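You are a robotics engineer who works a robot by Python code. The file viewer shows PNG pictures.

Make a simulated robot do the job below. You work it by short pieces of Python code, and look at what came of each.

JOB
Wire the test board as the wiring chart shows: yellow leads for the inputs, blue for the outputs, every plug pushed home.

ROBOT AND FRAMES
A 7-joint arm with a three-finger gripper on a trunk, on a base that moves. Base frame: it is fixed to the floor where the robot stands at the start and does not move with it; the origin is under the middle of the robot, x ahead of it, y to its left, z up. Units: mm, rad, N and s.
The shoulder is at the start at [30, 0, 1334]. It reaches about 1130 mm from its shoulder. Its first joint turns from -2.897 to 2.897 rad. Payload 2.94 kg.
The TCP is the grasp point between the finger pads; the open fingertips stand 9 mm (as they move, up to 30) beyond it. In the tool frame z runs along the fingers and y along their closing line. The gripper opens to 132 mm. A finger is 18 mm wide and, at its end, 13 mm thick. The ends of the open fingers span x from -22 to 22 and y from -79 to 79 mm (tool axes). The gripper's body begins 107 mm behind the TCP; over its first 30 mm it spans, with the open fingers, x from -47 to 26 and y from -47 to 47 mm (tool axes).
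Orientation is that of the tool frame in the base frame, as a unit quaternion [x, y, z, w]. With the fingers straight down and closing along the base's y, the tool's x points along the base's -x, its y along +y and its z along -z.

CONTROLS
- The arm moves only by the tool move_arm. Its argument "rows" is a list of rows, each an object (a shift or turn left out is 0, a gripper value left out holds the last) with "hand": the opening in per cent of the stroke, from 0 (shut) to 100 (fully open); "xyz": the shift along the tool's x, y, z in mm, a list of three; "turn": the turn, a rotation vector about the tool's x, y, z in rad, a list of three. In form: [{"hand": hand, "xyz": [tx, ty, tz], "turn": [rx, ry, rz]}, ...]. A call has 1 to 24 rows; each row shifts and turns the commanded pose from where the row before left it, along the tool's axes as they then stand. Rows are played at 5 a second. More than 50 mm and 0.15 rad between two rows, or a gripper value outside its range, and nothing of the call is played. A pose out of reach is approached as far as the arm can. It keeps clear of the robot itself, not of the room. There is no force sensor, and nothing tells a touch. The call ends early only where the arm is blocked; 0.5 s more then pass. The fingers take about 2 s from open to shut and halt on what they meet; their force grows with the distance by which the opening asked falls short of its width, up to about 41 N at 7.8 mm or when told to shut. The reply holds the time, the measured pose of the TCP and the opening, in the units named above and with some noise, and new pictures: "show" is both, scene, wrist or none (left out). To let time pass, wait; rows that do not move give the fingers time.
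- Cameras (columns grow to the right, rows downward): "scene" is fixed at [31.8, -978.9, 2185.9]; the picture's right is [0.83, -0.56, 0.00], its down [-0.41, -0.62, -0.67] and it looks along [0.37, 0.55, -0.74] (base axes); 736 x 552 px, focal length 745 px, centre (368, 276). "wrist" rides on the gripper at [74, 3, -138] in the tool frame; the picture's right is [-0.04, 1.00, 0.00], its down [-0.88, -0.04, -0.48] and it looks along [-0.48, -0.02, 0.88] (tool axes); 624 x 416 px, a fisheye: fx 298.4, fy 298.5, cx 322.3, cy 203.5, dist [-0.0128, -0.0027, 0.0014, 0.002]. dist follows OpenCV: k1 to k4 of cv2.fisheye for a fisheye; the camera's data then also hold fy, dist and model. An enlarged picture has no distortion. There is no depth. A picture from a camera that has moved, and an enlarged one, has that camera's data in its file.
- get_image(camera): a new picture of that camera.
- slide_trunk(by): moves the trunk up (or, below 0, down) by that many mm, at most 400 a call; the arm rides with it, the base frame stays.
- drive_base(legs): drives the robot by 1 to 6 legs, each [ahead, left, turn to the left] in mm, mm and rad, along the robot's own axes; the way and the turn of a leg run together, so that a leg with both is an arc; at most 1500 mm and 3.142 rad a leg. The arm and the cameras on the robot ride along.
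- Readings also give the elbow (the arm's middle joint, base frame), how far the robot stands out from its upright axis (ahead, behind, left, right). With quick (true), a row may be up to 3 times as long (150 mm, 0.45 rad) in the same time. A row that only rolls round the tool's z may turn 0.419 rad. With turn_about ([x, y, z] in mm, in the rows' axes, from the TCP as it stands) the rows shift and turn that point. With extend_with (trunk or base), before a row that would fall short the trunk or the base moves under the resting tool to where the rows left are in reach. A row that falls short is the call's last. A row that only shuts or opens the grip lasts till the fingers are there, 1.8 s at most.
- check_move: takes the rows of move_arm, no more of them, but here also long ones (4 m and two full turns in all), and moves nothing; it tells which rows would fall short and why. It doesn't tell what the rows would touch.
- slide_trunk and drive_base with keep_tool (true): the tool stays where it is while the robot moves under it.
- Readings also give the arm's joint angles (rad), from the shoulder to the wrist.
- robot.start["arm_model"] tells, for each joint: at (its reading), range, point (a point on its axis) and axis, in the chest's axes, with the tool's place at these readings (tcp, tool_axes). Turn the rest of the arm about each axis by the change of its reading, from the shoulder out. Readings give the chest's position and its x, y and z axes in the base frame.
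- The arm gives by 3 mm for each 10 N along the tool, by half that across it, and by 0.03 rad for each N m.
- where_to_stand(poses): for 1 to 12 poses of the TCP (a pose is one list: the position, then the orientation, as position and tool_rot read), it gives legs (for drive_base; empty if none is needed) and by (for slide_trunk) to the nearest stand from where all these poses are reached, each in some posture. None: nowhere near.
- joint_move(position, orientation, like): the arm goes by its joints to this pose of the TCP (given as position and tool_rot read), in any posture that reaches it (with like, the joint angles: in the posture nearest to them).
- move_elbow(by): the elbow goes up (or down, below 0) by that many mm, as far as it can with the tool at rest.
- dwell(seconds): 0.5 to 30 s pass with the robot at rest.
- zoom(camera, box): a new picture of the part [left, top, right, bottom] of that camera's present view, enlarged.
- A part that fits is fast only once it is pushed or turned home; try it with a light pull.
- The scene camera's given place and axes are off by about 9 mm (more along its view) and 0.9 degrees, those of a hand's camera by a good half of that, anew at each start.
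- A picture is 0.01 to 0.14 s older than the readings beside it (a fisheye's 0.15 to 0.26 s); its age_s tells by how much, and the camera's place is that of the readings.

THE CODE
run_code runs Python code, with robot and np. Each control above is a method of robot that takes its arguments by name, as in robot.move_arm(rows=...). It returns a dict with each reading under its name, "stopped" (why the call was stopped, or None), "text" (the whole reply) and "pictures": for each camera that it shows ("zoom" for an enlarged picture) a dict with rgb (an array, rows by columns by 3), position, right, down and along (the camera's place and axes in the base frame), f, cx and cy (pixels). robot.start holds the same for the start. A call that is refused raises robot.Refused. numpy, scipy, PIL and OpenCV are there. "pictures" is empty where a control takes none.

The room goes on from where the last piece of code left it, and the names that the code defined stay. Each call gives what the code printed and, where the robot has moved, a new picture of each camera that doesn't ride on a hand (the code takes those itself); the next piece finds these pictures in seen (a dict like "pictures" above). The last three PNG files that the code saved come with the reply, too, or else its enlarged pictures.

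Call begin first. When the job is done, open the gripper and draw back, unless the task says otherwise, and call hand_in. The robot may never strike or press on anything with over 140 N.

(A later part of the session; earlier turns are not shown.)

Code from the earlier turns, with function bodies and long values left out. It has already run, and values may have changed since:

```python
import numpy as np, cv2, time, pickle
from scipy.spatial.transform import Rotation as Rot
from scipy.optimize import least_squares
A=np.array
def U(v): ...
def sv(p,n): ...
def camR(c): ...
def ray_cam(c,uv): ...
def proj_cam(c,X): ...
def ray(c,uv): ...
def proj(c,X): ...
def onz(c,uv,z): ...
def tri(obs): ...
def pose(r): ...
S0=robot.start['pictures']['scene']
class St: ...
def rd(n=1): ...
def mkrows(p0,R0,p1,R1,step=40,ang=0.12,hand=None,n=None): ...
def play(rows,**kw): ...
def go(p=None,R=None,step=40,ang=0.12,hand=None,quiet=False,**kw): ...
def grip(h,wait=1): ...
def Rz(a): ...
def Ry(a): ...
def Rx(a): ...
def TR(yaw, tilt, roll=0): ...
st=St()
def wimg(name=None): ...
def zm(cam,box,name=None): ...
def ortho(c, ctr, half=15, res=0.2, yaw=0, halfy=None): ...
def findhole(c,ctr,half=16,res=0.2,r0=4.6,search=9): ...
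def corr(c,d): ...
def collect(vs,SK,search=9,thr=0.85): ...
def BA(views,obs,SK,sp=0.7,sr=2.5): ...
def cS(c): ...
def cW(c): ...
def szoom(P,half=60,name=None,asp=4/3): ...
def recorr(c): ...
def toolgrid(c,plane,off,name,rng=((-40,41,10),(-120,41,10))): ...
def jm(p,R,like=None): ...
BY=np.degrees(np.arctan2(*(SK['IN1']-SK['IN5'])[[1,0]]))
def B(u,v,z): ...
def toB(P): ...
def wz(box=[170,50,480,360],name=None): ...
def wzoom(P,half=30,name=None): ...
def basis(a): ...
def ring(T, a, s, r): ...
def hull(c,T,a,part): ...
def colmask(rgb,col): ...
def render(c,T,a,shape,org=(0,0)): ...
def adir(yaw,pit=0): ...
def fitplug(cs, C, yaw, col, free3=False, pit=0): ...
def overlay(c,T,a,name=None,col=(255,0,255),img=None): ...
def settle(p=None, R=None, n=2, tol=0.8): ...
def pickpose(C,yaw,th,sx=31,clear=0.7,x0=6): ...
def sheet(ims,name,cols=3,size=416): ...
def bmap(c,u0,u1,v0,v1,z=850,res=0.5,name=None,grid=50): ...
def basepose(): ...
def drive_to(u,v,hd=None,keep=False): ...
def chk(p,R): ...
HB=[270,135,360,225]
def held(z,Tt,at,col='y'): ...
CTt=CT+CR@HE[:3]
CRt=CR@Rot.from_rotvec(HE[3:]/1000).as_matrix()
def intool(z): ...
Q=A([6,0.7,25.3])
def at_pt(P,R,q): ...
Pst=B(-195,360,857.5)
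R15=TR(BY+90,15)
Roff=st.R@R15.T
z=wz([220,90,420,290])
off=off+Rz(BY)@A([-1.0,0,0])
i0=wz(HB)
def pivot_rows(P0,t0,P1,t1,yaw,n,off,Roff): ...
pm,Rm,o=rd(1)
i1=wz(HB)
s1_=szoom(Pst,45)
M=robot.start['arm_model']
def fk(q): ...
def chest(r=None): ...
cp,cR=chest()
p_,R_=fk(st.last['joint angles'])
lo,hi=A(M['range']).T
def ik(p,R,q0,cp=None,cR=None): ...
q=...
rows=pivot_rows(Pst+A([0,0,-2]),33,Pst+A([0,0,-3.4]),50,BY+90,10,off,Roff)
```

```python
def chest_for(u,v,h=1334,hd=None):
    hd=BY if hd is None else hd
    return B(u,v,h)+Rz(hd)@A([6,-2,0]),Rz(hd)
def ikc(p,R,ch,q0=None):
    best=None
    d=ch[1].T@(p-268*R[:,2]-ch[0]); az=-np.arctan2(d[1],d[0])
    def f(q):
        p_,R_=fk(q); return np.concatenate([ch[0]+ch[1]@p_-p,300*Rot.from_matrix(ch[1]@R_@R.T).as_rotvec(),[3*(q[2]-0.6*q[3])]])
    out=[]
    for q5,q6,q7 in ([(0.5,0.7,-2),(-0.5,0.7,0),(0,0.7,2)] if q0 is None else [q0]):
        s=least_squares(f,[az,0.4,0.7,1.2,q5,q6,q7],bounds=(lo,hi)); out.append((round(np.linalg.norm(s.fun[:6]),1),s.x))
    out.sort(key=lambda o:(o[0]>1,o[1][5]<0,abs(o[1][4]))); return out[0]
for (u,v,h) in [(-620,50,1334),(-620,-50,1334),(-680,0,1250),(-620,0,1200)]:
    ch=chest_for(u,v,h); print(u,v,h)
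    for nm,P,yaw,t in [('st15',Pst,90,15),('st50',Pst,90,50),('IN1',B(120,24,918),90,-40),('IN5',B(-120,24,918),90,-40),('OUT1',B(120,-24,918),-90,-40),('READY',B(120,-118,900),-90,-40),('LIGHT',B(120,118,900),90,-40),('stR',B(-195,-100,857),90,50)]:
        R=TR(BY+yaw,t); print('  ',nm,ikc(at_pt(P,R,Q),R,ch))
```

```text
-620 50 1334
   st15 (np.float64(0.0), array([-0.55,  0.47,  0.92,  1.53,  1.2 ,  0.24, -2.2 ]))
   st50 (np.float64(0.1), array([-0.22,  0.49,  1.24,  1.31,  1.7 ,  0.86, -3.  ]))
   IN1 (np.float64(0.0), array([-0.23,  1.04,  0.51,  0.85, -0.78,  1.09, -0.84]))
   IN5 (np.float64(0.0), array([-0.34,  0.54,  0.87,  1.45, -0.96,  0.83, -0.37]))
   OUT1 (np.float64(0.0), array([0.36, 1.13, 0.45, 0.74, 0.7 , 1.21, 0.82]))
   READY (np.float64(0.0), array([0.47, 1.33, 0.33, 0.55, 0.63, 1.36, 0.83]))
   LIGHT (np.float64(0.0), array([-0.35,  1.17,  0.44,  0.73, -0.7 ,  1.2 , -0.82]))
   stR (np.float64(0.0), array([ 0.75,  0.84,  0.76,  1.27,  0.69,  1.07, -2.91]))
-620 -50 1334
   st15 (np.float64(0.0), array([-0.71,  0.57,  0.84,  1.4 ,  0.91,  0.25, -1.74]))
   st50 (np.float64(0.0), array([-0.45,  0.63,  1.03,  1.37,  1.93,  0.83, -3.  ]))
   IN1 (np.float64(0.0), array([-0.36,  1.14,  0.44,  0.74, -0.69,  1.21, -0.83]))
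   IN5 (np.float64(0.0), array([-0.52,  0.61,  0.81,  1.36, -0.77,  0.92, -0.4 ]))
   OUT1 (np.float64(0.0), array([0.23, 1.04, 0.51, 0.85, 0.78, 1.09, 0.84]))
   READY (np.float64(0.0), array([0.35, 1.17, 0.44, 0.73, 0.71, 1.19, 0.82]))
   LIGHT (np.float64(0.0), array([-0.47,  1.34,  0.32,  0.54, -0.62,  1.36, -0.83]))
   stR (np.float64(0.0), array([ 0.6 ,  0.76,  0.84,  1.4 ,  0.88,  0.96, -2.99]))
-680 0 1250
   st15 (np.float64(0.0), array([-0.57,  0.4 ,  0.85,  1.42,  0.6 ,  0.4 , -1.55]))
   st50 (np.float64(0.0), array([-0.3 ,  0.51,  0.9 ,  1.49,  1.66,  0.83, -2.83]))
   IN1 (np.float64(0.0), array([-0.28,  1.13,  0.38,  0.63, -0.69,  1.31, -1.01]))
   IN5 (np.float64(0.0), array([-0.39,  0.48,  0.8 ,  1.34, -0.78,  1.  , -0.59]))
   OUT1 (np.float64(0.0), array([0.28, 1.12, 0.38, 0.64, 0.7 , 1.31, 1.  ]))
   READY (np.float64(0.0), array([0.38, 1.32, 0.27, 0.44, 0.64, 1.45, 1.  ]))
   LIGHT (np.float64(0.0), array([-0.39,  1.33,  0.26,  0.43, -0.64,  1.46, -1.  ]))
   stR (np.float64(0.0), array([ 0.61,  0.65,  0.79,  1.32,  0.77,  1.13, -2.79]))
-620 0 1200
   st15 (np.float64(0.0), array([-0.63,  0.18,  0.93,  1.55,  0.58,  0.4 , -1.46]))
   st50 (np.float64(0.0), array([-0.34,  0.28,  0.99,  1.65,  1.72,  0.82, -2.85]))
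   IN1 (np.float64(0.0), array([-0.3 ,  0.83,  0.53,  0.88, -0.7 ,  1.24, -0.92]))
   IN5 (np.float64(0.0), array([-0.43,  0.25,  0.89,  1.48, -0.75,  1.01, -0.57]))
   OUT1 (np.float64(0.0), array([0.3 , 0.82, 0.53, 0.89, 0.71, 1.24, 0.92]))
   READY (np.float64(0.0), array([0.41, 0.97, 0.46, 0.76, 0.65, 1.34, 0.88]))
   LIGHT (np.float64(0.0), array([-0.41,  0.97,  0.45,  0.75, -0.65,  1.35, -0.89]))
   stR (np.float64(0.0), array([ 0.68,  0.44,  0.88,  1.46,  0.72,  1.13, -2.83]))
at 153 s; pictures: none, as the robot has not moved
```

```python
for (u,v,h) in [(-660,0,1150),(-660,0,1080)]:
    ch=chest_for(u,v,h); print(u,v,h)
    for nm,P,yaw,t in [('st15',Pst,90,15),('st50',Pst,90,50),('IN1',B(120,24,918),90,-40),('IN5',B(-120,24,918),90,-40),('READY',B(120,-118,900),-90,-40),('LIGHT',B(120,118,900),90,-40),('stR',B(-195,-100,857),90,50)]:
        R=TR(BY+yaw,t); print('  ',nm,ikc(at_pt(P,R,Q),R,ch))
print(grip(0,2))
go(st.p+A([0,0,25]),step=10)
def trunk(by,keep=True):
    r=robot.slide_trunk(by=float(by),keep_tool=keep); st.last=r
    if r['stopped']: print('STOPPED',r['stopped'])
    old=st.p.copy(); st.p,st.R,_=rd(2); print('chest',st.last['chest position'],'moved',st.p-old,st.last['joint angles'])
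drive_to(-660,10,BY,keep=True)
trunk(1150-st.last['chest position'][2])
wz(HB,'a.png')
```

```text
-660 0 1150
   st15 (np.float64(0.0), array([-0.59,  0.15,  0.89,  1.48,  0.45,  0.53, -1.36]))
   st50 (np.float64(0.0), array([-0.31,  0.21,  0.96,  1.6 ,  1.55,  0.82, -2.65]))
   IN1 (np.float64(0.0), array([-0.28,  0.89,  0.45,  0.75, -0.68,  1.35, -1.03]))
   IN5 (np.float64(0.0), array([-0.4 ,  0.23,  0.84,  1.41, -0.72,  1.1 , -0.69]))
   READY (np.float64(0.0), array([0.39, 1.04, 0.37, 0.61, 0.64, 1.46, 0.99]))
   LIGHT (np.float64(0.0), array([-0.39,  1.05,  0.36,  0.6 , -0.64,  1.47, -1.  ]))
   stR (np.float64(0.0), array([ 0.64,  0.38,  0.85,  1.42,  0.72,  1.21, -2.72]))
-660 0 1080
   st15 (np.float64(0.0), array([-0.59,  0.02,  0.88,  1.47,  0.37,  0.65, -1.26]))
   st50 (np.float64(0.0), array([-0.31,  0.03,  0.97,  1.62,  1.42,  0.83, -2.46]))
   IN1 (np.float64(0.0), array([-0.28,  0.81,  0.44,  0.74, -0.67,  1.42, -1.09]))
   IN5 (np.float64(0.0), array([-0.4 ,  0.11,  0.84,  1.4 , -0.68,  1.2 , -0.78]))
   READY (np.float64(0.0), array([0.39, 0.96, 0.37, 0.61, 0.64, 1.53, 1.05]))
   LIGHT (np.float64(0.0), array([-0.39,  0.96,  0.36,  0.6 , -0.63,  1.54, -1.05]))
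   stR (np.float64(0.0), array([ 0.64,  0.24,  0.86,  1.44,  0.69,  1.3 , -2.64]))
15.3
go [337.46  -2.81 906.08] err [ 0.14 -1.29 -0.08] rot err mrad [ 2.  3. -3.] open 0.2 q [-0.229, -0.044, 1.642, 1.374, 1.531, 0.565, -2.829]
base [-660.46    6.45    0.  ] 0.316 tool [-195.77  353.05  904.5 ] moved [-0.06 -0.34 -1.58] [-0.438, 0.312, 1.363, 1.107, 1.414, 0.529, -2.456]
chest [11.4, -473.2, 1346.7] moved [ 0.8  -0.85  0.4 ] [-0.438, 0.283, 1.377, 1.105, 1.389, 0.532, -2.428]
at 167 s; pictures: scene, a.png
```

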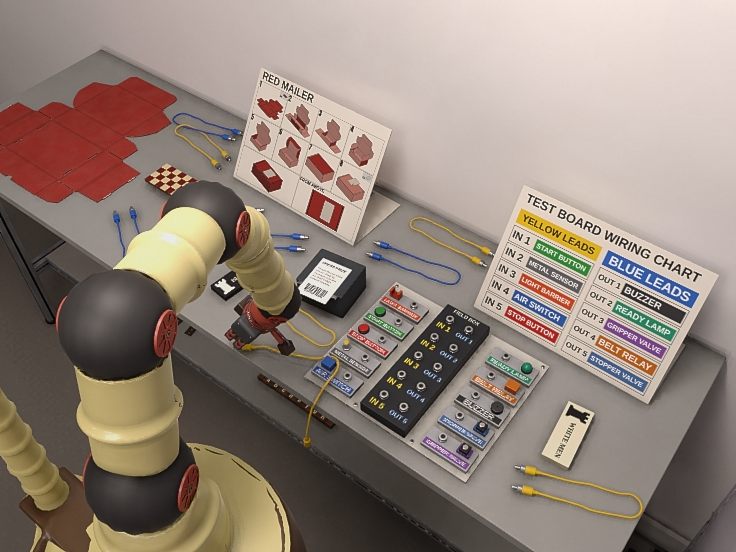

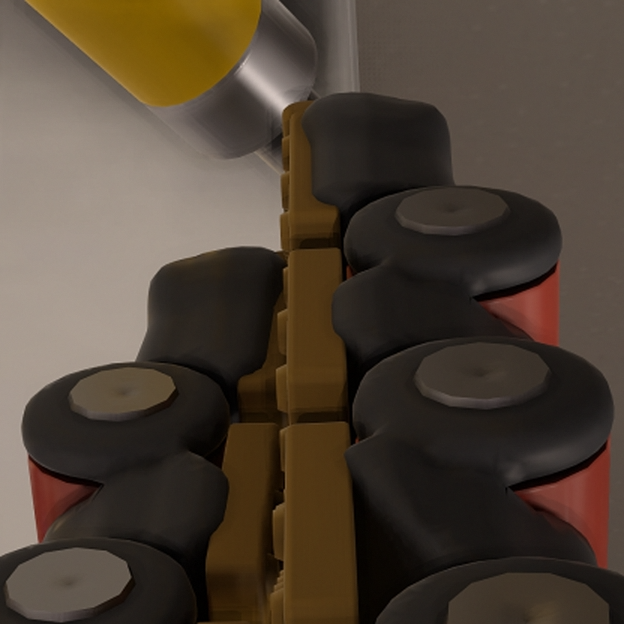

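```python
go(st.p+A([0,0,40]),step=15); grip(30)
r=robot.slide_trunk(by=-190.,keep_tool=True); print(r['text']); st.last=r; st.p,st.R,_=rd(2)
go(B(-170,300,960),TR(BY+90,-10),step=20); rd(2)
z=wz(name='a.png'); szoom(B(-170,260,840),130,'b.png')
```

```text
go [338.2  -4.  944.9] err [ 0.9  1.1 -0.5] rot err mrad [-4. -2. -2.] open 0.2 q [-0.438, 0.197, 1.339, 1.196, 1.332, 0.538, -2.36]
clock: 171.6
position: [337.4, -2.5, 946.2]
tool_rot: [0.776, -0.562, -0.232, -0.165]
opening: 40.1
joint angles: [-0.438, 0.164, 1.347, 1.199, 1.297, 0.543, -2.32]
elbow: [225.2, -290.2, 1531.4]
out of reach, approached as far as the arm can: row 1
trunk travel left (down, up): [-403.0, 137.0]
robot x, y, heading: [6.0, -478.8, 0.316]
stands out: [529.0, 291.0, 385.0, 270.0]
chest position: [11.3, -472.8, 1338.4]
chest axes: [[0.9514, 0.3079, -0.004], [-0.3079, 0.9514, -0.0028], [0.0029, 0.0039, 1.0]]
go [378.61 -45.34 960.  ] err [ 0.89 -0.06 -0.8 ] rot err mrad [5. 4. 4.] open 40.1 q [-0.641, 0.553, 0.621, 1.497, -0.246, 0.579, -0.728]
at 178 s; pictures: scene, a.png, b.png
```

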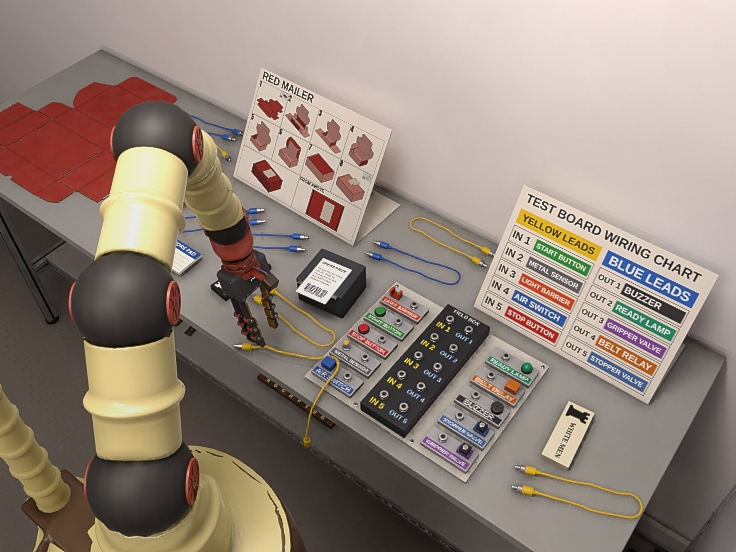

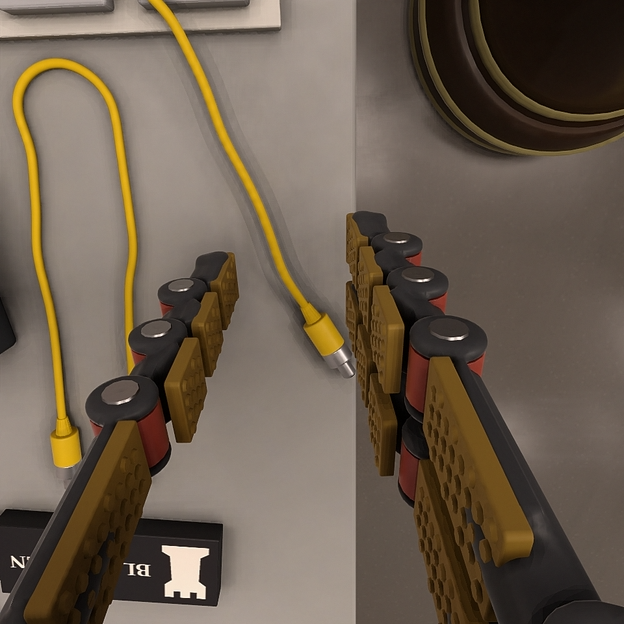

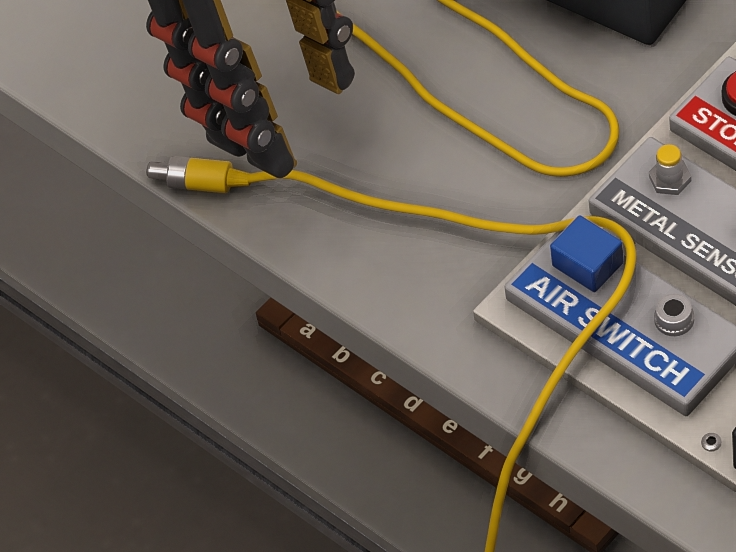

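```python
ims=[]
for im in (i0,i1):
    f=fitplug([im],Pst,BY+92,'y'); a=adir(f[1]); Cc=f[0]
    Ct=CTt+CRt@(camR(im).T@(Cc-im['position'])); att=CRt@camR(im).T@a
    print(toB(Cc),f[1]-BY,f[3],'tool: C',Ct,'a',att)
    ims.append(overlay(im,Cc+30*a,a))
sheet(ims,'a.png',2,624)
```

```text
[-193.68  353.36  857.5 ] 97.90565445969501 -378.25063641151684 tool: C [14.96 -0.79 20.73] a [-0.96  0.14  0.25]
[-194.93  350.86  857.5 ] 94.49580503575004 -363.00830378397137 tool: C [14.48 -0.16 17.52] a [-0.84  0.08  0.54]
at 178 s; pictures: a.png
```

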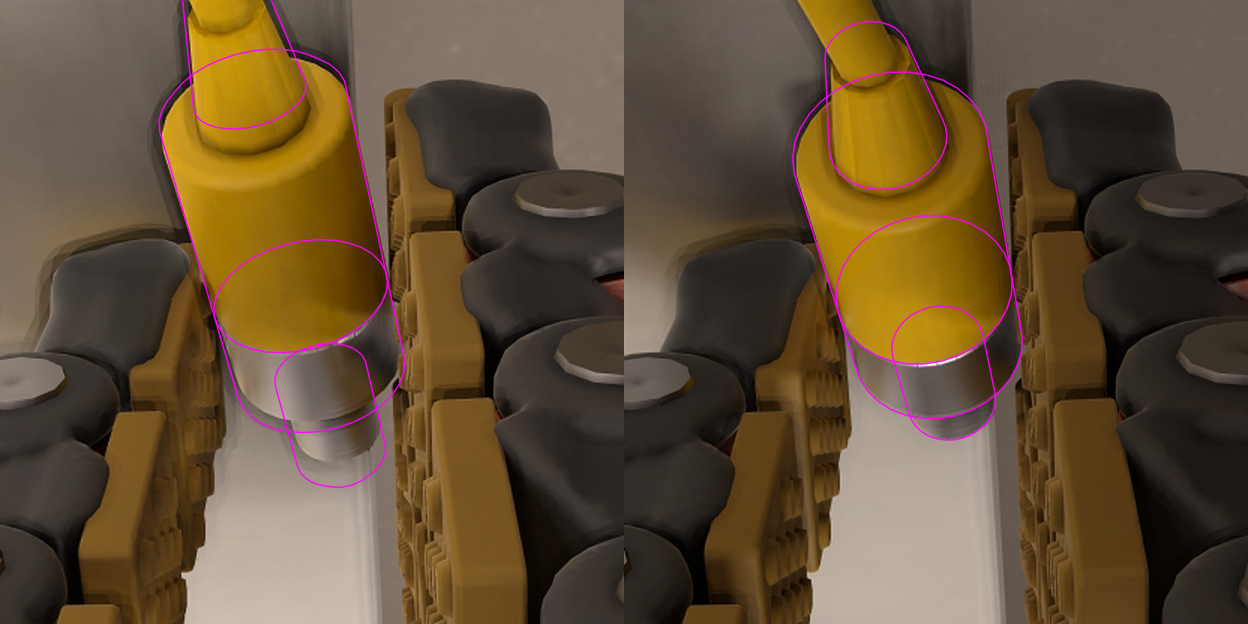

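```python
lib7=r'''
def grip(h,wait=1.5):
    robot.move_arm(rows=[{'hand':float(h)}]); r=robot.dwell(seconds=wait); st.last=r
    return r['opening']
def c2t(z,P,a=None):
    Pt=CTt+CRt@(camR(z).T@(P-z['position']))
    return Pt if a is None else (Pt,CRt@camR(z).T@a)
def tipz(w):
    return 9+np.sqrt(57**2-(w/2+12-34)**2)-36
def approach(C,yaw,col,th=10,sx=30,h=22,op=22):
    p,R,Tt,at=pickpose(C,yaw,th,sx)
    if abs(st.last['opening']-op*1.32)>3: grip(op,0.5)
    go(p+A([0,0,max(60,h)]),R,quiet=True); settle(p+A([0,0,h]),R,n=1)
    z=wzoom(C,45); f=fitplug([z],C,yaw,col)
    a=adir(f[1]); print('refit',toB(f[0]),f[1]-BY,'shift',f[0]-C,round(f[3]),'q',st.last['joint angles'])
    return f[0],f[1],z,overlay(z,f[0]+30*a,a)
def descend_grip(C,yaw,th=10,sx=30,clear=0.3,h=22):
    p,R,Tt,at=pickpose(C,yaw,th,sx,clear)
    p=p-R@A([0,0.5,0])
    settle(p+A([0,0,12]),R,n=1); off=st.p-(p+A([0,0,12]))
    go(p+off+A([0,0,2.0]),step=6,quiet=True); grip(15,0.5)
    e=rd(1)[0]-p
    go(st.p-A([0,0,e[2]]),quiet=True); e=rd(1)[0]-p
    o=grip(0,2.0); print('grip err',e,'opening',o)
    st.Tt,st.at=Tt+A([0,0.5,0]),at
    return o
'''
open('lib7.py','w').write(lib7); exec(lib7)
C=onz(z,(324,334),857.5); f=fitplug([z],C,BY+115,'y'); print(toB(f[0]),f[1]-BY,f[3])
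go(st.p+A([0,0,200])); r=robot.slide_trunk(by=-170.); st.last=r; st.p,st.R,_=rd(2); print(st.last['chest position'],toB(st.p))
C,yw,z,im=approach(f[0],f[1],'y'); sv(im,'a.png')
```

```text
[-180.94  348.24  857.5 ] 120.53008798092503 -396.52984995900846
go [ 378.61  -45.34 1160.  ] err [ 0.69 -1.06  0.2 ] rot err mrad [-3. -1.  4.] open 40.1 q [-0.644, 0.267, 0.482, 1.606, -0.182, 0.894, -0.817]
[9.7, -472.0, 1172.1] [-169.3   297.86  990.9 ]
go [351.71  -1.91 904.39] err [ 2.69  3.01 -1.59] rot err mrad [ 0. -1. -4.] open 28.8 q [-0.578, 0.347, 0.592, 1.578, 0.3, 0.632, -1.773]
refit [-182.11  348.92  857.5 ] 120.12159583462005 shift [-1.32  0.27  0.  ] -392 q [-0.579, 0.332, 0.595, 1.592, 0.3, 0.632, -1.78]
at 193 s; pictures: scene, a.png
```

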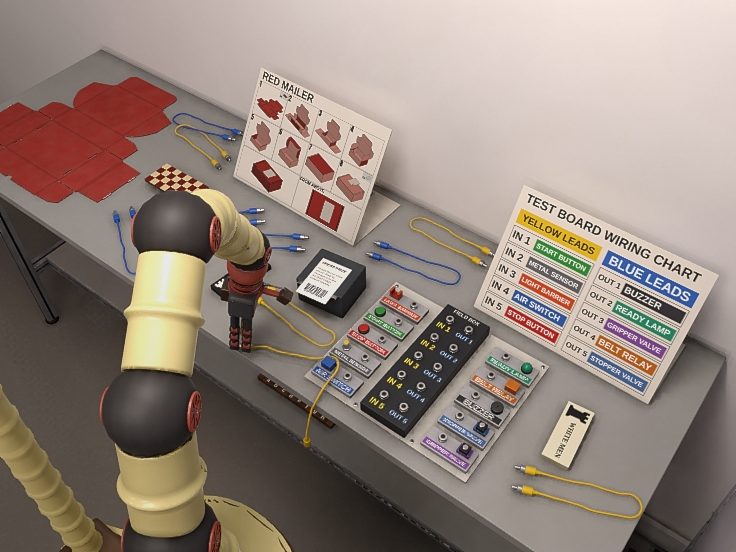

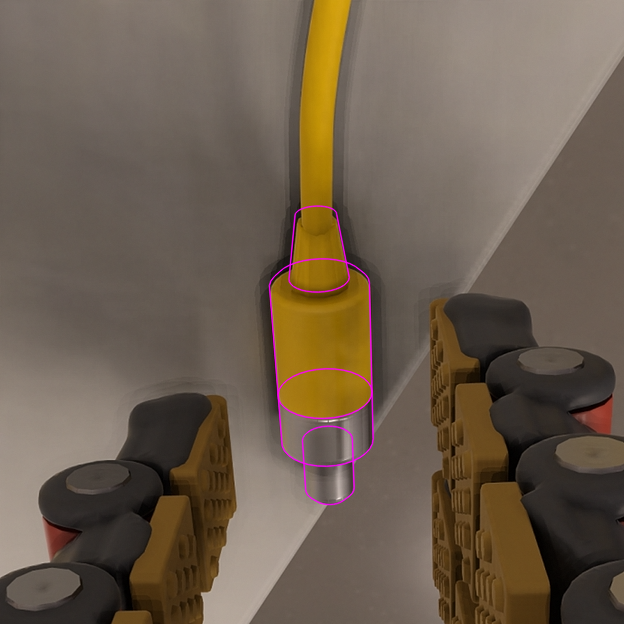

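```python
descend_grip(C,yw,10,33)
i0=wz(HB)
go(st.p+A([0,0,30]),step=10,quiet=True)
go(B(-130,260,1030),TR(BY+90,-10),step=15); rd(1); a1=szoom(B(-150,200,900),160)
go(B(-110,220,1200),TR(BY+90,-20),step=15); rd(2); a2=szoom(B(-150,200,960),200)
i1=wz(HB)
sheet([i0,i1,a1,a2],'a.png',2,560)
```

```text
grip err [-2.12  0.59  0.91] opening 15.0
go [ 429.2   -70.66 1030.  ] err [-0.5   1.96 -1.2 ] rot err mrad [ 2. -0. -3.] open 0.2 q [-0.55, 0.253, 0.454, 1.566, -0.18, 0.963, -0.915]
go [ 460.81 -102.29 1200.  ] err [0.59 0.29 1.  ] rot err mrad [6. 0. 0.] open 0.2 q [-0.536, 0.218, 0.29, 1.429, -0.3, 1.384, -0.96]
at 211 s; pictures: scene, a.png
```

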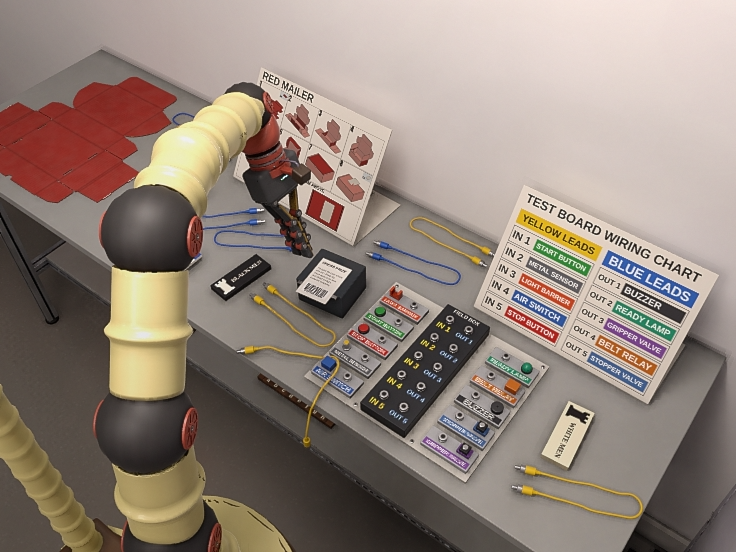

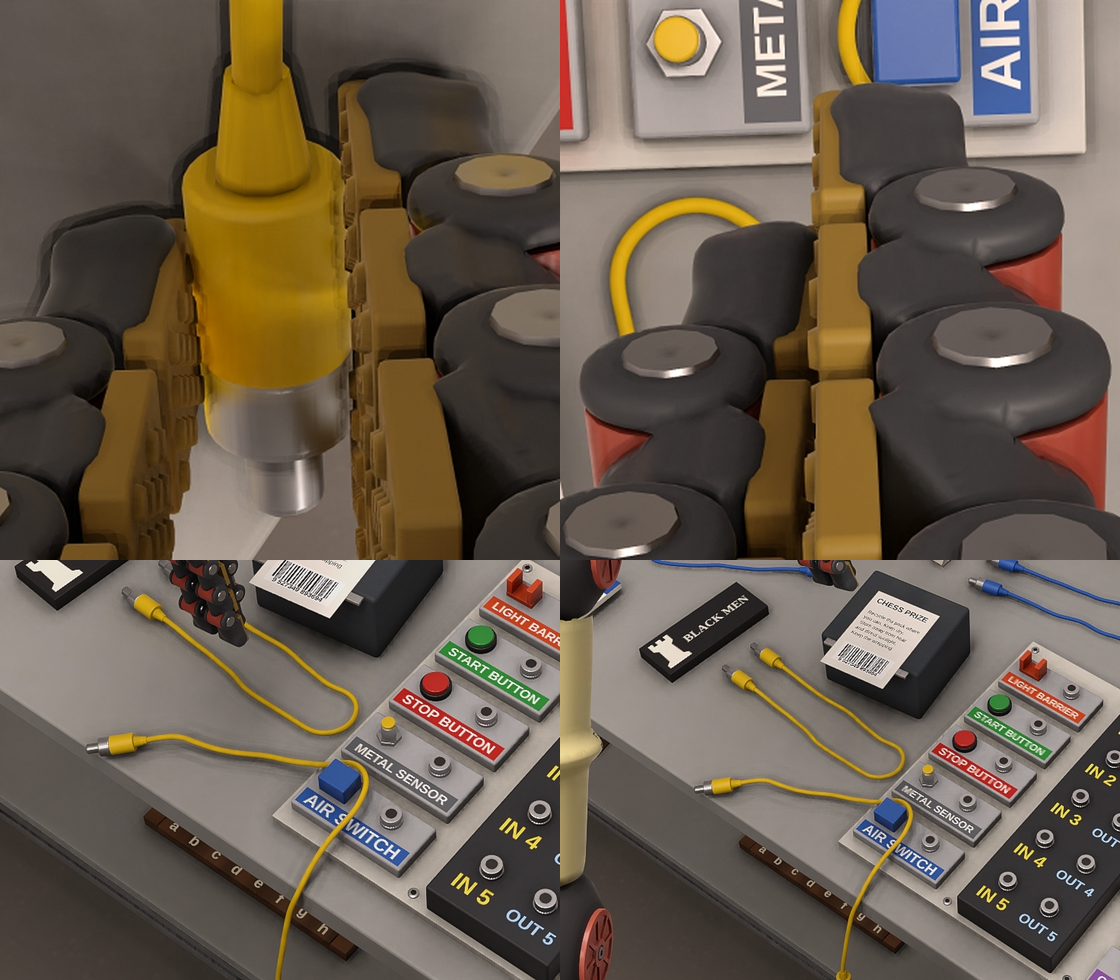

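```python
lib8=r'''
def approach(C,yaw,col,th=0,sx=29,h=22,op=22):
    p,R,Tt,at=pickpose(C,yaw,th,sx)
    if abs(st.last['opening']-op*1.32)>3: grip(op,0.5)
    go(p+A([0,0,max(60,h)]),R,quiet=True); settle(p+A([0,0,h]),R,n=1)
    z=wzoom(C,45); f=fitplug([z],C,yaw,col)
    a=adir(f[1]); print('refit',toB(f[0]),round(f[1]-BY,1),'shift',f[0]-C,round(f[3]),'q',st.last['joint angles'])
    return f[0],f[1],z,overlay(z,f[0]+30*a,a)
def descend_grip(C,yaw,th=0,sx=29,press=1.2,zs=850):
    p,R,Tt,at=pickpose(C,yaw,th,sx,0)
    p=p-R@A([0,0.5,0])
    settle(p+A([0,0,12]),R,n=1)
    go(st.p-A([0,0,9]),step=5,quiet=True); grip(15,0.5)
    e=rd(1)[0]-p; z0=st.p[2]-e[2]
    go([st.p[0],st.p[1],z0-press],quiet=True); e=rd(1)[0]-p
    o=grip(0,2.0); e2=A(st.last['position'])-p
    go(st.p+A([0,0,10]),step=5,quiet=True); o2=rd(2)[2]
    print('grip err',e,e2,'opening',o,'lifted',o2)
    st.Tt,st.at=Tt+A([0,0.5,0]),at
    return o2>13
'''
open('lib8.py','w').write(lib8); exec(lib8)
grip(22,0.5)
go(B(-170,320,960),TR(BY+110,-10),step=30); rd(2); z=wz()
f=fitplug([z],C,yw,'y'); print(toB(f[0]),f[1]-BY,f[3])
C,yw,z,im=approach(f[0],f[1],'y'); sv(im,'a.png')
```

```text
go [372.3  -26.37 960.  ] err [-0.3   3.57 -2.2 ] rot err mrad [ 1.  0. -8.] open 28.8 q [-0.688, 0.3, 0.524, 1.59, -0.229, 0.792, -1.065]
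[-185.31  339.36  857.5 ] 131.9922505891806 -392.8765588877152
go [345.56  -9.38 939.  ] err [ 0.04  2.58 -1.7 ] rot err mrad [-2. -1. -7.] open 28.8 q [-0.668, 0.291, 0.541, 1.628, -0.005, 0.674, -1.634]
go [345.56  -9.38 901.  ] err [ 2.74  2.38 -1.9 ] rot err mrad [-2. -1. -9.] open 28.8 q [-0.665, 0.346, 0.572, 1.611, -0.003, 0.607, -1.637]
go [342.57 -11.36 903.3 ] err [ 2.13  2.46 -2.1 ] rot err mrad [ 2. -0. -5.] open 28.8 q [-0.663, 0.335, 0.574, 1.623, 0.005, 0.6, -1.658]
refit [-187.38  339.19  857.5 ] 131.4 shift [-1.91 -0.81  0.  ] -412 q [-0.665, 0.335, 0.574, 1.621, 0.007, 0.602, -1.658]
at 220 s; pictures: scene, a.png
```

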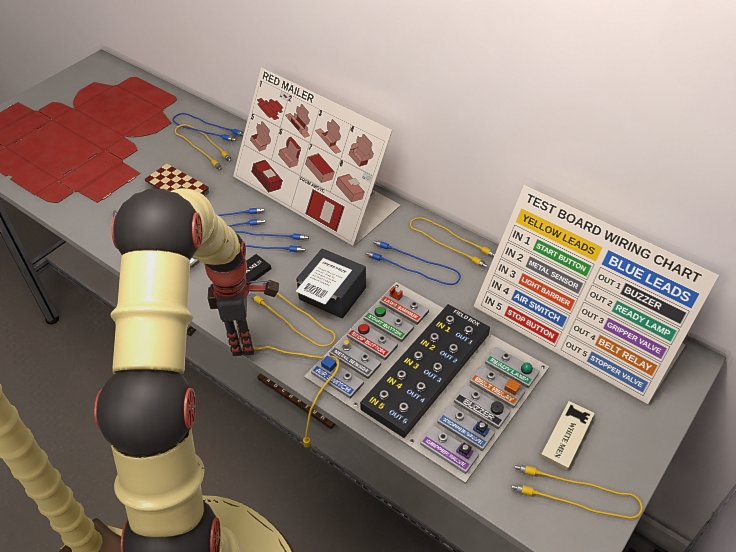

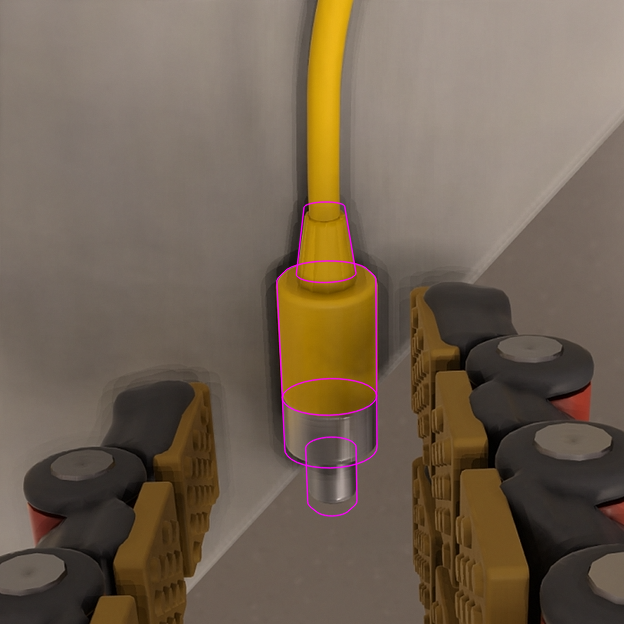

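```python
ok=descend_grip(C,yw); i0=wz(HB); a1=szoom(C,45)
sheet([overlay(intool(i0),st.Tt,st.at),a1],'a.png',2,624)
```

```text
go [343.94  -9.69 890.3 ] err [ 0.56  2.99 -2.7 ] rot err mrad [ 2.  1. -1.] open 28.8 q [-0.665, 0.358, 0.583, 1.609, 0.007, 0.585, -1.641]
go [343.28 -12.79 877.2 ] err [0.42 2.39 2.3 ] rot err mrad [ 3.  3. -2.] open 19.8 q [-0.663, 0.368, 0.592, 1.609, 0.003, 0.567, -1.639]
grip err [-0.24 -0.61  1.1 ] [-0.84 -0.11 -0.5 ] opening 14.4 lifted 14.4
at 232 s; pictures: scene, a.png
```

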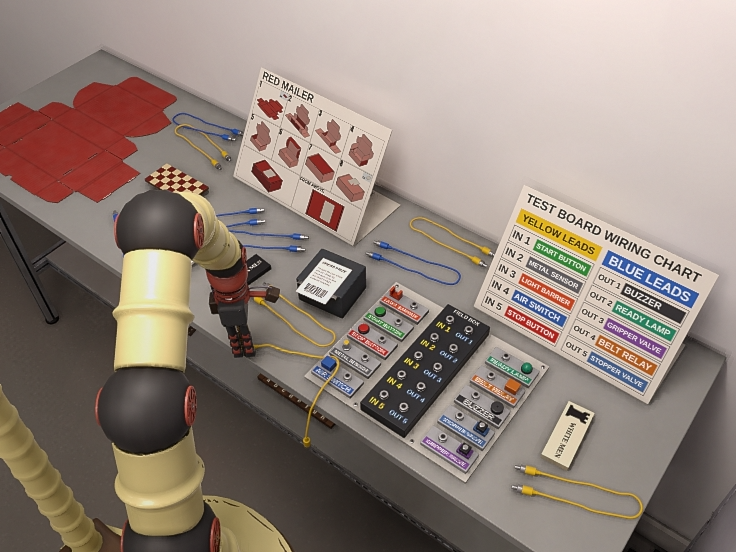

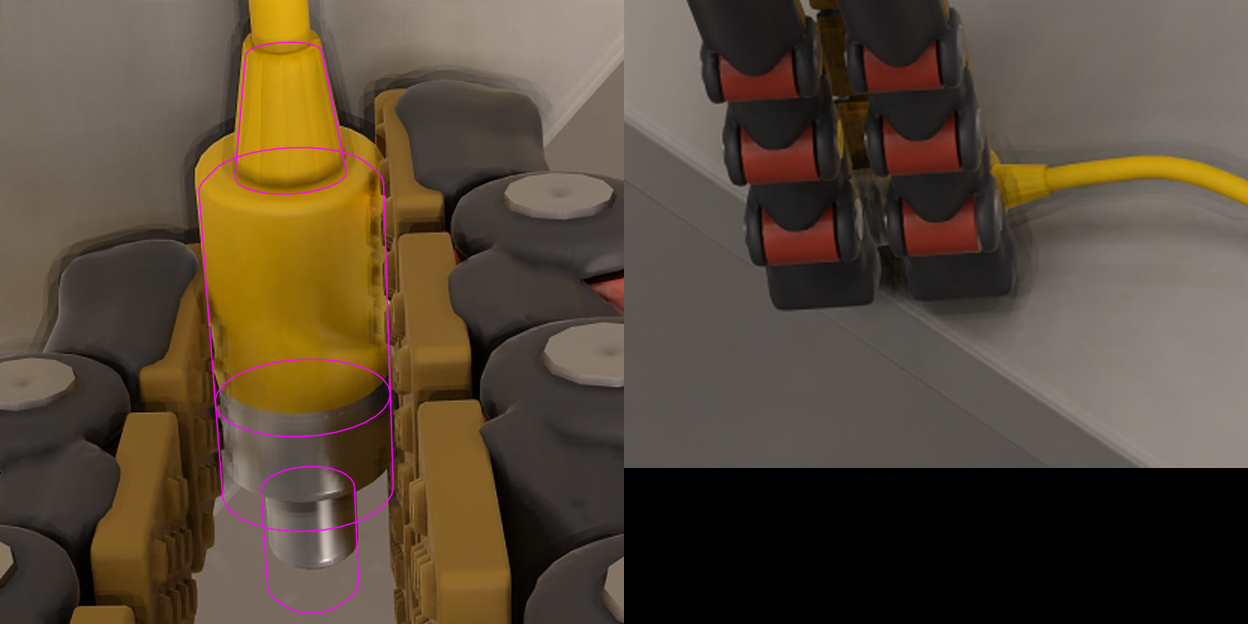

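```python
go(B(-170,280,980),TR(BY+100,-5),step=15); print(st.last['opening'])
go(B(-190,190,1100),TR(BY+90,-15),step=15); rd(1); a1=szoom(B(-170,150,950),200)
r=robot.slide_trunk(by=230.); st.last=r; st.p,st.R,_=rd(4); print(toB(st.p),st.last['opening'])
a2=szoom(B(-170,150,1050),260)
sheet([a1,a2],'a.png',2,624)
```

```text
go [384.93 -64.32 980.  ] err [-0.13  1.02 -3.  ] rot err mrad [ 0. -1. -4.] open 14.8 q [-0.585, 0.216, 0.524, 1.667, -0.119, 0.764, -1.08]
14.8
go [ 394.39 -156.03 1100.  ] err [-0.99  1.03  0.8 ] rot err mrad [ 2.  0. -8.] open 14.8 q [-0.529, 0.035, 0.435, 1.744, -0.253, 1.072, -0.904]
[-188.83  191.33 1329.95] 14.4
at 245 s; pictures: scene, a.png
```

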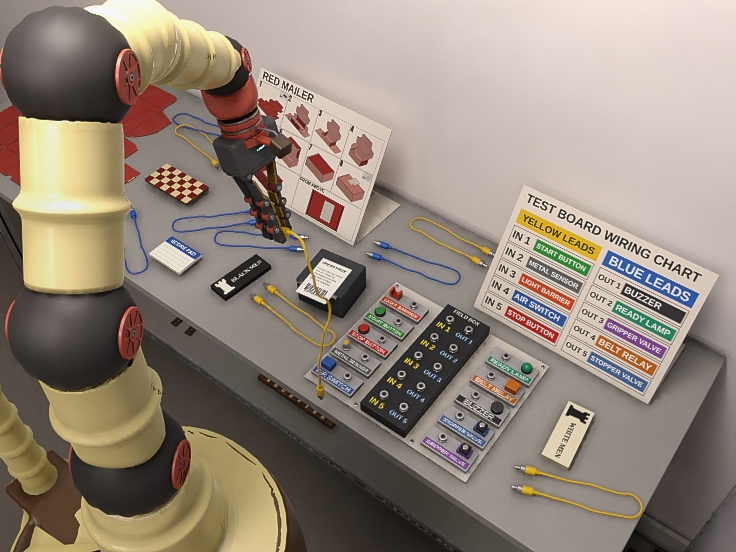

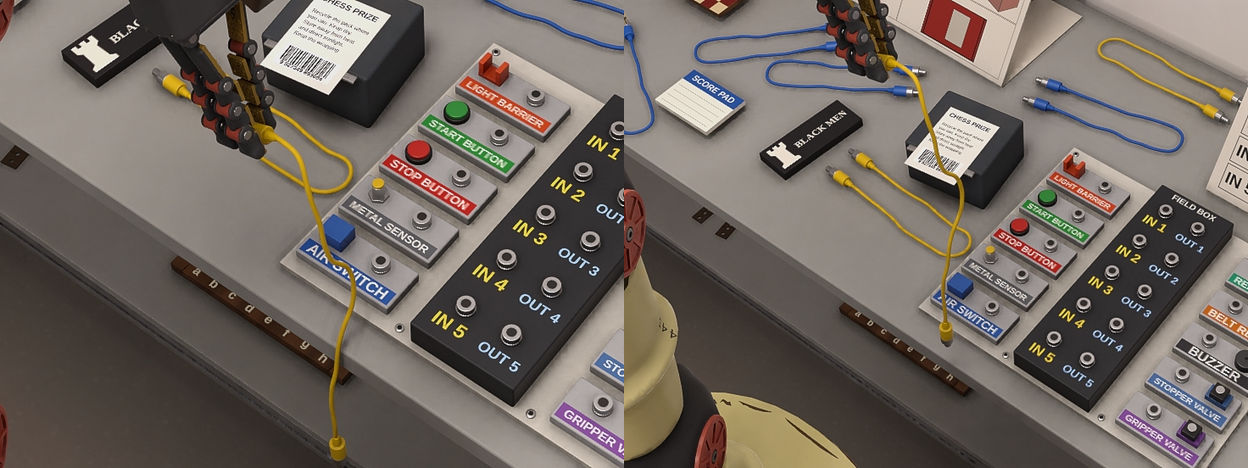

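```python
Sn=cS(S0)
for z_ in (880,900,920,940): print(z_,toB(onz(Sn,(320,392),z_)))
c=cW(wimg('a.png'))
```

```text
880 [-185.32  137.55  880.  ]
900 [-194.63  128.19  900.  ]
920 [-203.95  118.84  920.  ]
940 [-213.27  109.49  940.  ]
at 245 s; pictures: a.png
```

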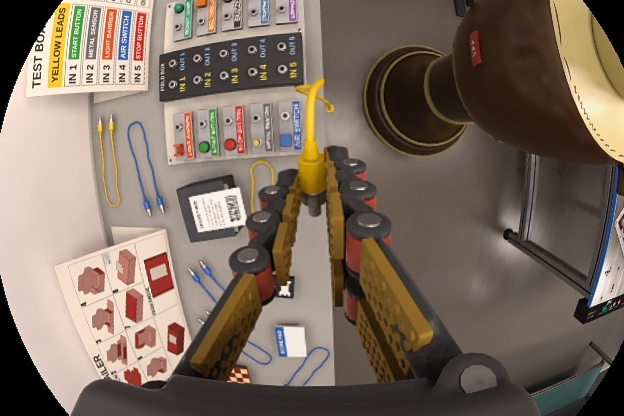

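```python
X,res=tri([(Sn,(320,392)),(c,(329,107))]); print(toB(X),res); hang=X-st.p; print('hang',hang@Rz(BY))
# loose plug body centre to just above the bench at (-125,370)
tgt=B(-120,375,X[2]+15)
go(tgt-hang,step=15); rd(4)
go(st.p+A([0,0,880-tgt[2]]),step=10); rd(1)
a1=szoom(B(-130,330,900),130)
r=robot.slide_trunk(by=-20.); st.last=r; st.p,st.R,_=rd(1)
go(st.p+Rz(BY)@A([0,-90,-50]),step=10); rd(1)
a2=szoom(B(-130,330,900),130); print(toB(st.p))
sheet([a1,a2],'a.png',2,624)
```

```text
[-208.41  110.66  933.92] [2.63 2.63]
hang [ -19.58  -80.67 -396.03]
go [ 395.45  124.34 1344.95] err [-2.15 -0.94 -1.35] rot err mrad [ 0. -0.  0.] open 14.4 q [-0.784, 0.63, 0.185, 1.082, -0.183, 1.424, -0.745]
go [ 395.45  124.34 1276.03] err [-0.05 -0.14 -0.33] rot err mrad [-0.  3. -0.] open 14.4 q [-0.784, 0.661, 0.239, 1.115, -0.188, 1.307, -0.723]
go [ 422.93   40.21 1205.4 ] err [-1.23 -1.81  0.2 ] rot err mrad [ 0. -3.  0.] open 14.4 q [-0.689, 0.532, 0.354, 1.319, -0.222, 1.105, -0.764]
[-100.93  367.17 1205.4 ]
at 261 s; pictures: scene, a.png
```

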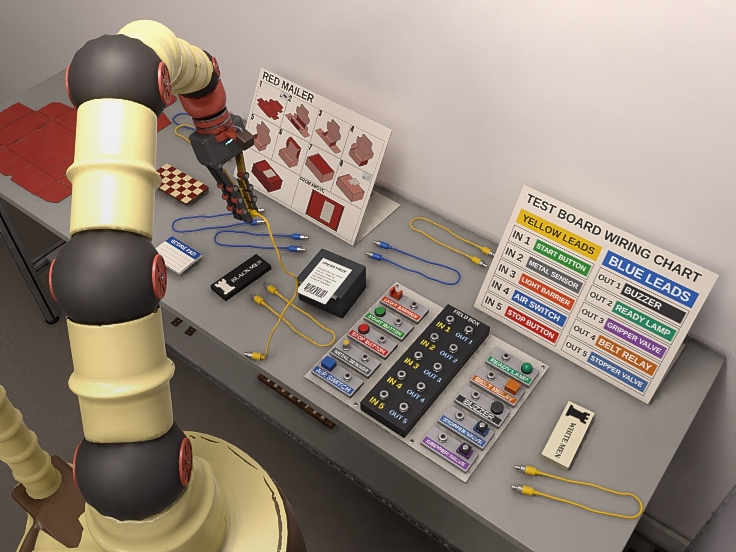

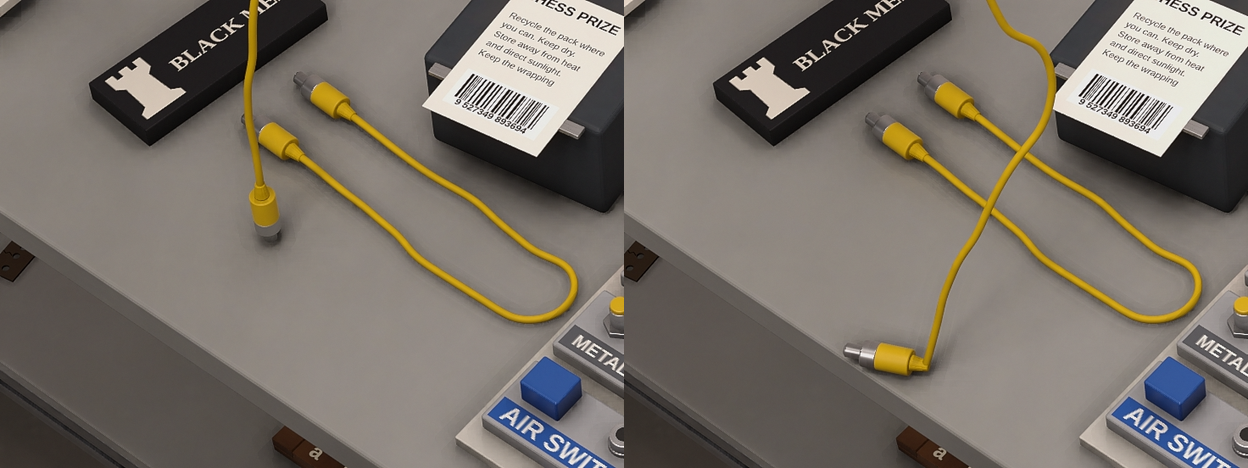

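```python
go(B(-20,400,1225),step=10); rd(1); a1=szoom(B(-110,330,900),130)
go(B(60,420,1200),step=10); rd(1); a2=szoom(B(-110,330,900),130)
sheet([a1,a2],'a.png',2,624)
```

```text
go [ 489.34   96.92 1225.  ] err [0.16 0.88 1.1 ] rot err mrad [-0. -0. -0.] open 14.4 q [-0.656, 0.757, 0.229, 1.031, -0.211, 1.285, -0.838]
go [ 558.93  141.17 1200.  ] err [ 0.67  0.73 -0.3 ] rot err mrad [-0. -0. -0.] open 14.4 q [-0.618, 1.091, 0.077, 0.667, -0.211, 1.454, -0.913]
at 269 s; pictures: scene, a.png
```

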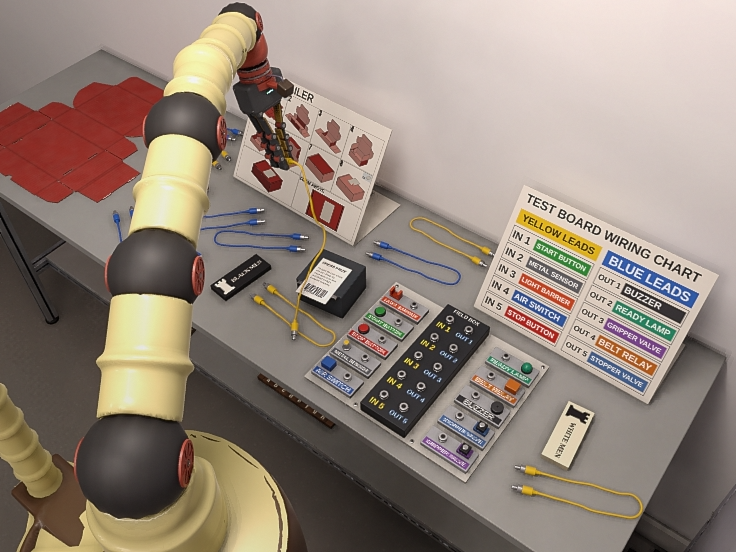

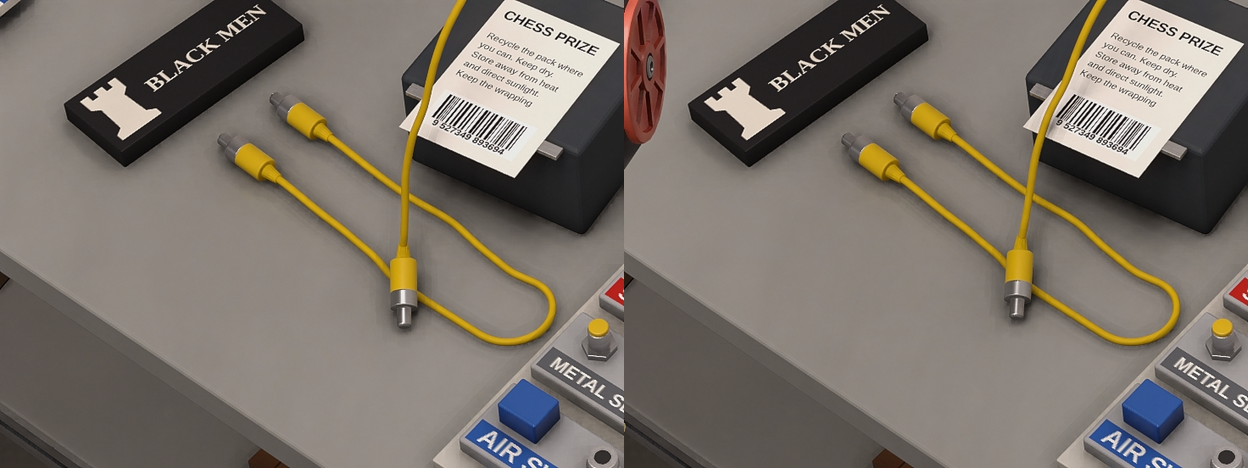

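```python
go(B(-60,430,1080),TR(BY+90,-8),step=12); rd(1); a1=szoom(B(-110,320,900),150)
r=robot.slide_trunk(by=-100.); st.last=r; st.p,st.R,_=rd(2)
go(B(-150,430,930),TR(BY+90,0),step=12); rd(1); a2=szoom(B(-110,320,900),150)
sheet([a1,a2],'a.png',2,624); print(st.last['chest position'])
```

```text
go [ 441.91  112.75 1080.  ] err [2.79 0.55 1.4 ] rot err mrad [ 2. -3. -1.] open 14.4 q [-0.686, 0.789, 0.374, 1.117, -0.133, 0.944, -0.81]
go [356.52  84.32 930.  ] err [-0.22 -1.32  0.7 ] rot err mrad [-0.  3.  4.] open 14.4 q [-0.731, 0.628, 0.538, 1.342, 0.0, 0.63, -0.85]
[11.2, -471.5, 1278.6]
at 281 s; pictures: scene, a.png
```

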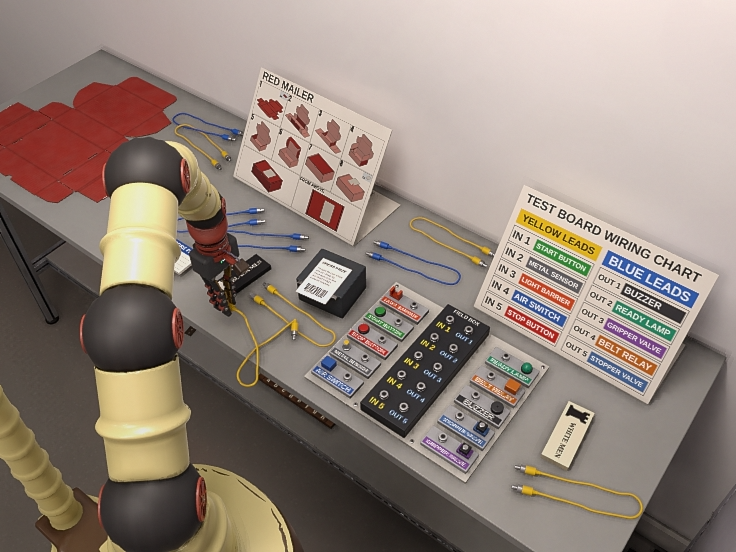

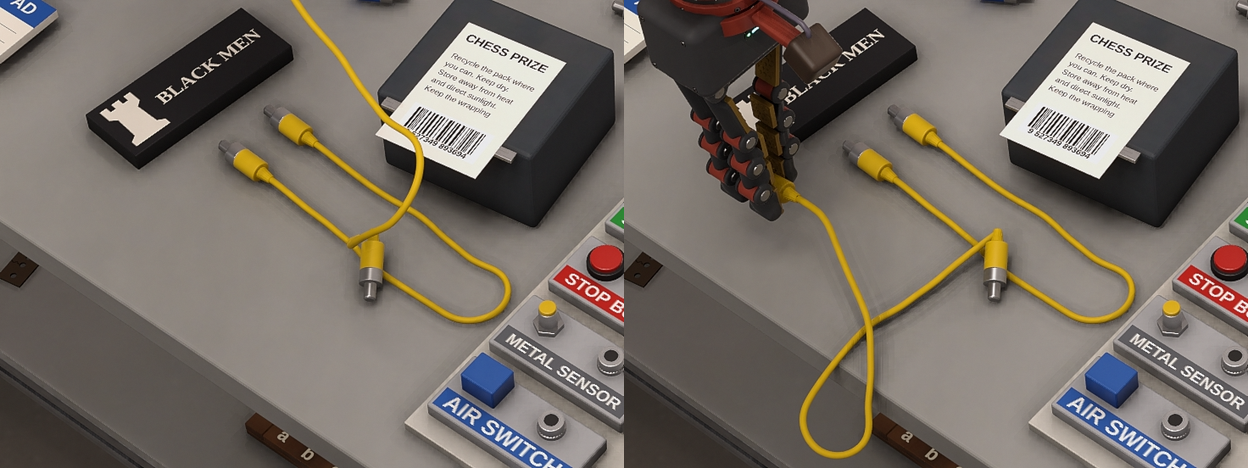

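```python
QC=A([9,0.5,28.3])
def pivot(Pc0,t0,Pc1,t1,yaw,n):
    # rows that carry the thumb corner from Pc0 to Pc1 while the tilt goes t0->t1; keeps present aim offset
    R0=TR(yaw,t0); off=st.p-at_pt(Pc0,R0,QC); Roff=st.R@R0.T
    rows=[]; p,R=st.p.copy(),st.R.copy()
    for i in range(1,n+1):
        f=i/n; Rn=TR(yaw,t0+(t1-t0)*f); pn=at_pt(Pc0+(Pc1-Pc0)*f,Rn,QC)+off; Rn=Roff@Rn
        rows+=mkrows(p,R,pn,Rn,n=1); p,R=pn,Rn
    return play(rows)
def corner():
    pm,Rm,o=rd(1); return pm+Rm@QC
def station_down(v,col,u=-194.5):
    yaw=BY+90; R=TR(yaw,0)
    go(at_pt(B(u,v+15,875),R,QC),R,step=15,quiet=True)
    settle(at_pt(B(u,v,858),R,QC),R,n=2)
    go(st.p-A([0,0,7.5]),step=4,quiet=True); print('corner',toB(corner()))
    print('open',grip(13.8,1.0))
    return plug_on_edge(B(u,v,857.5),col)
def plug_on_edge(C0,col):
    z=wz(HB); f=fitplug([z],C0,BY+90,col); a=adir(f[1]); Ct,att=c2t(z,f[0],a)
    sf=30+np.dot(Ct-QC,att)
    print('plug',toB(f[0]),round(f[1]-BY,1),round(f[3]),'tool',Ct,att,'s_foot',round(sf,1))
    return sf,Ct,overlay(z,f[0]+30*a,a)
r=robot.slide_trunk(by=-20.); st.last=r; st.p,st.R,_=rd(2)
sf,Ct,im=station_down(410,'y'); a1=szoom(B(-194,400,860),60)
sheet([im,a1],'a.png',2,624)
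R=TR(BY+90,50); print(ik(at_pt(B(-194,410,850),R,QC),R,[-0.4,0.4,0.9,1.4,1.5,0.8,-2.6]))
```

```text
corner [-194.76  409.    850.65]
open 18.4
plug [-191.79  409.27  857.5 ] 107.9 -401 tool [10.66 -2.16 20.45] [-0.95  0.31  0.  ] s_foot 27.6
(array([-0.4 ,  0.49,  0.98,  1.44,  1.76,  0.81, -2.84]), np.float64(0.0008863639634975988))
at 292 s; pictures: scene, a.png
```

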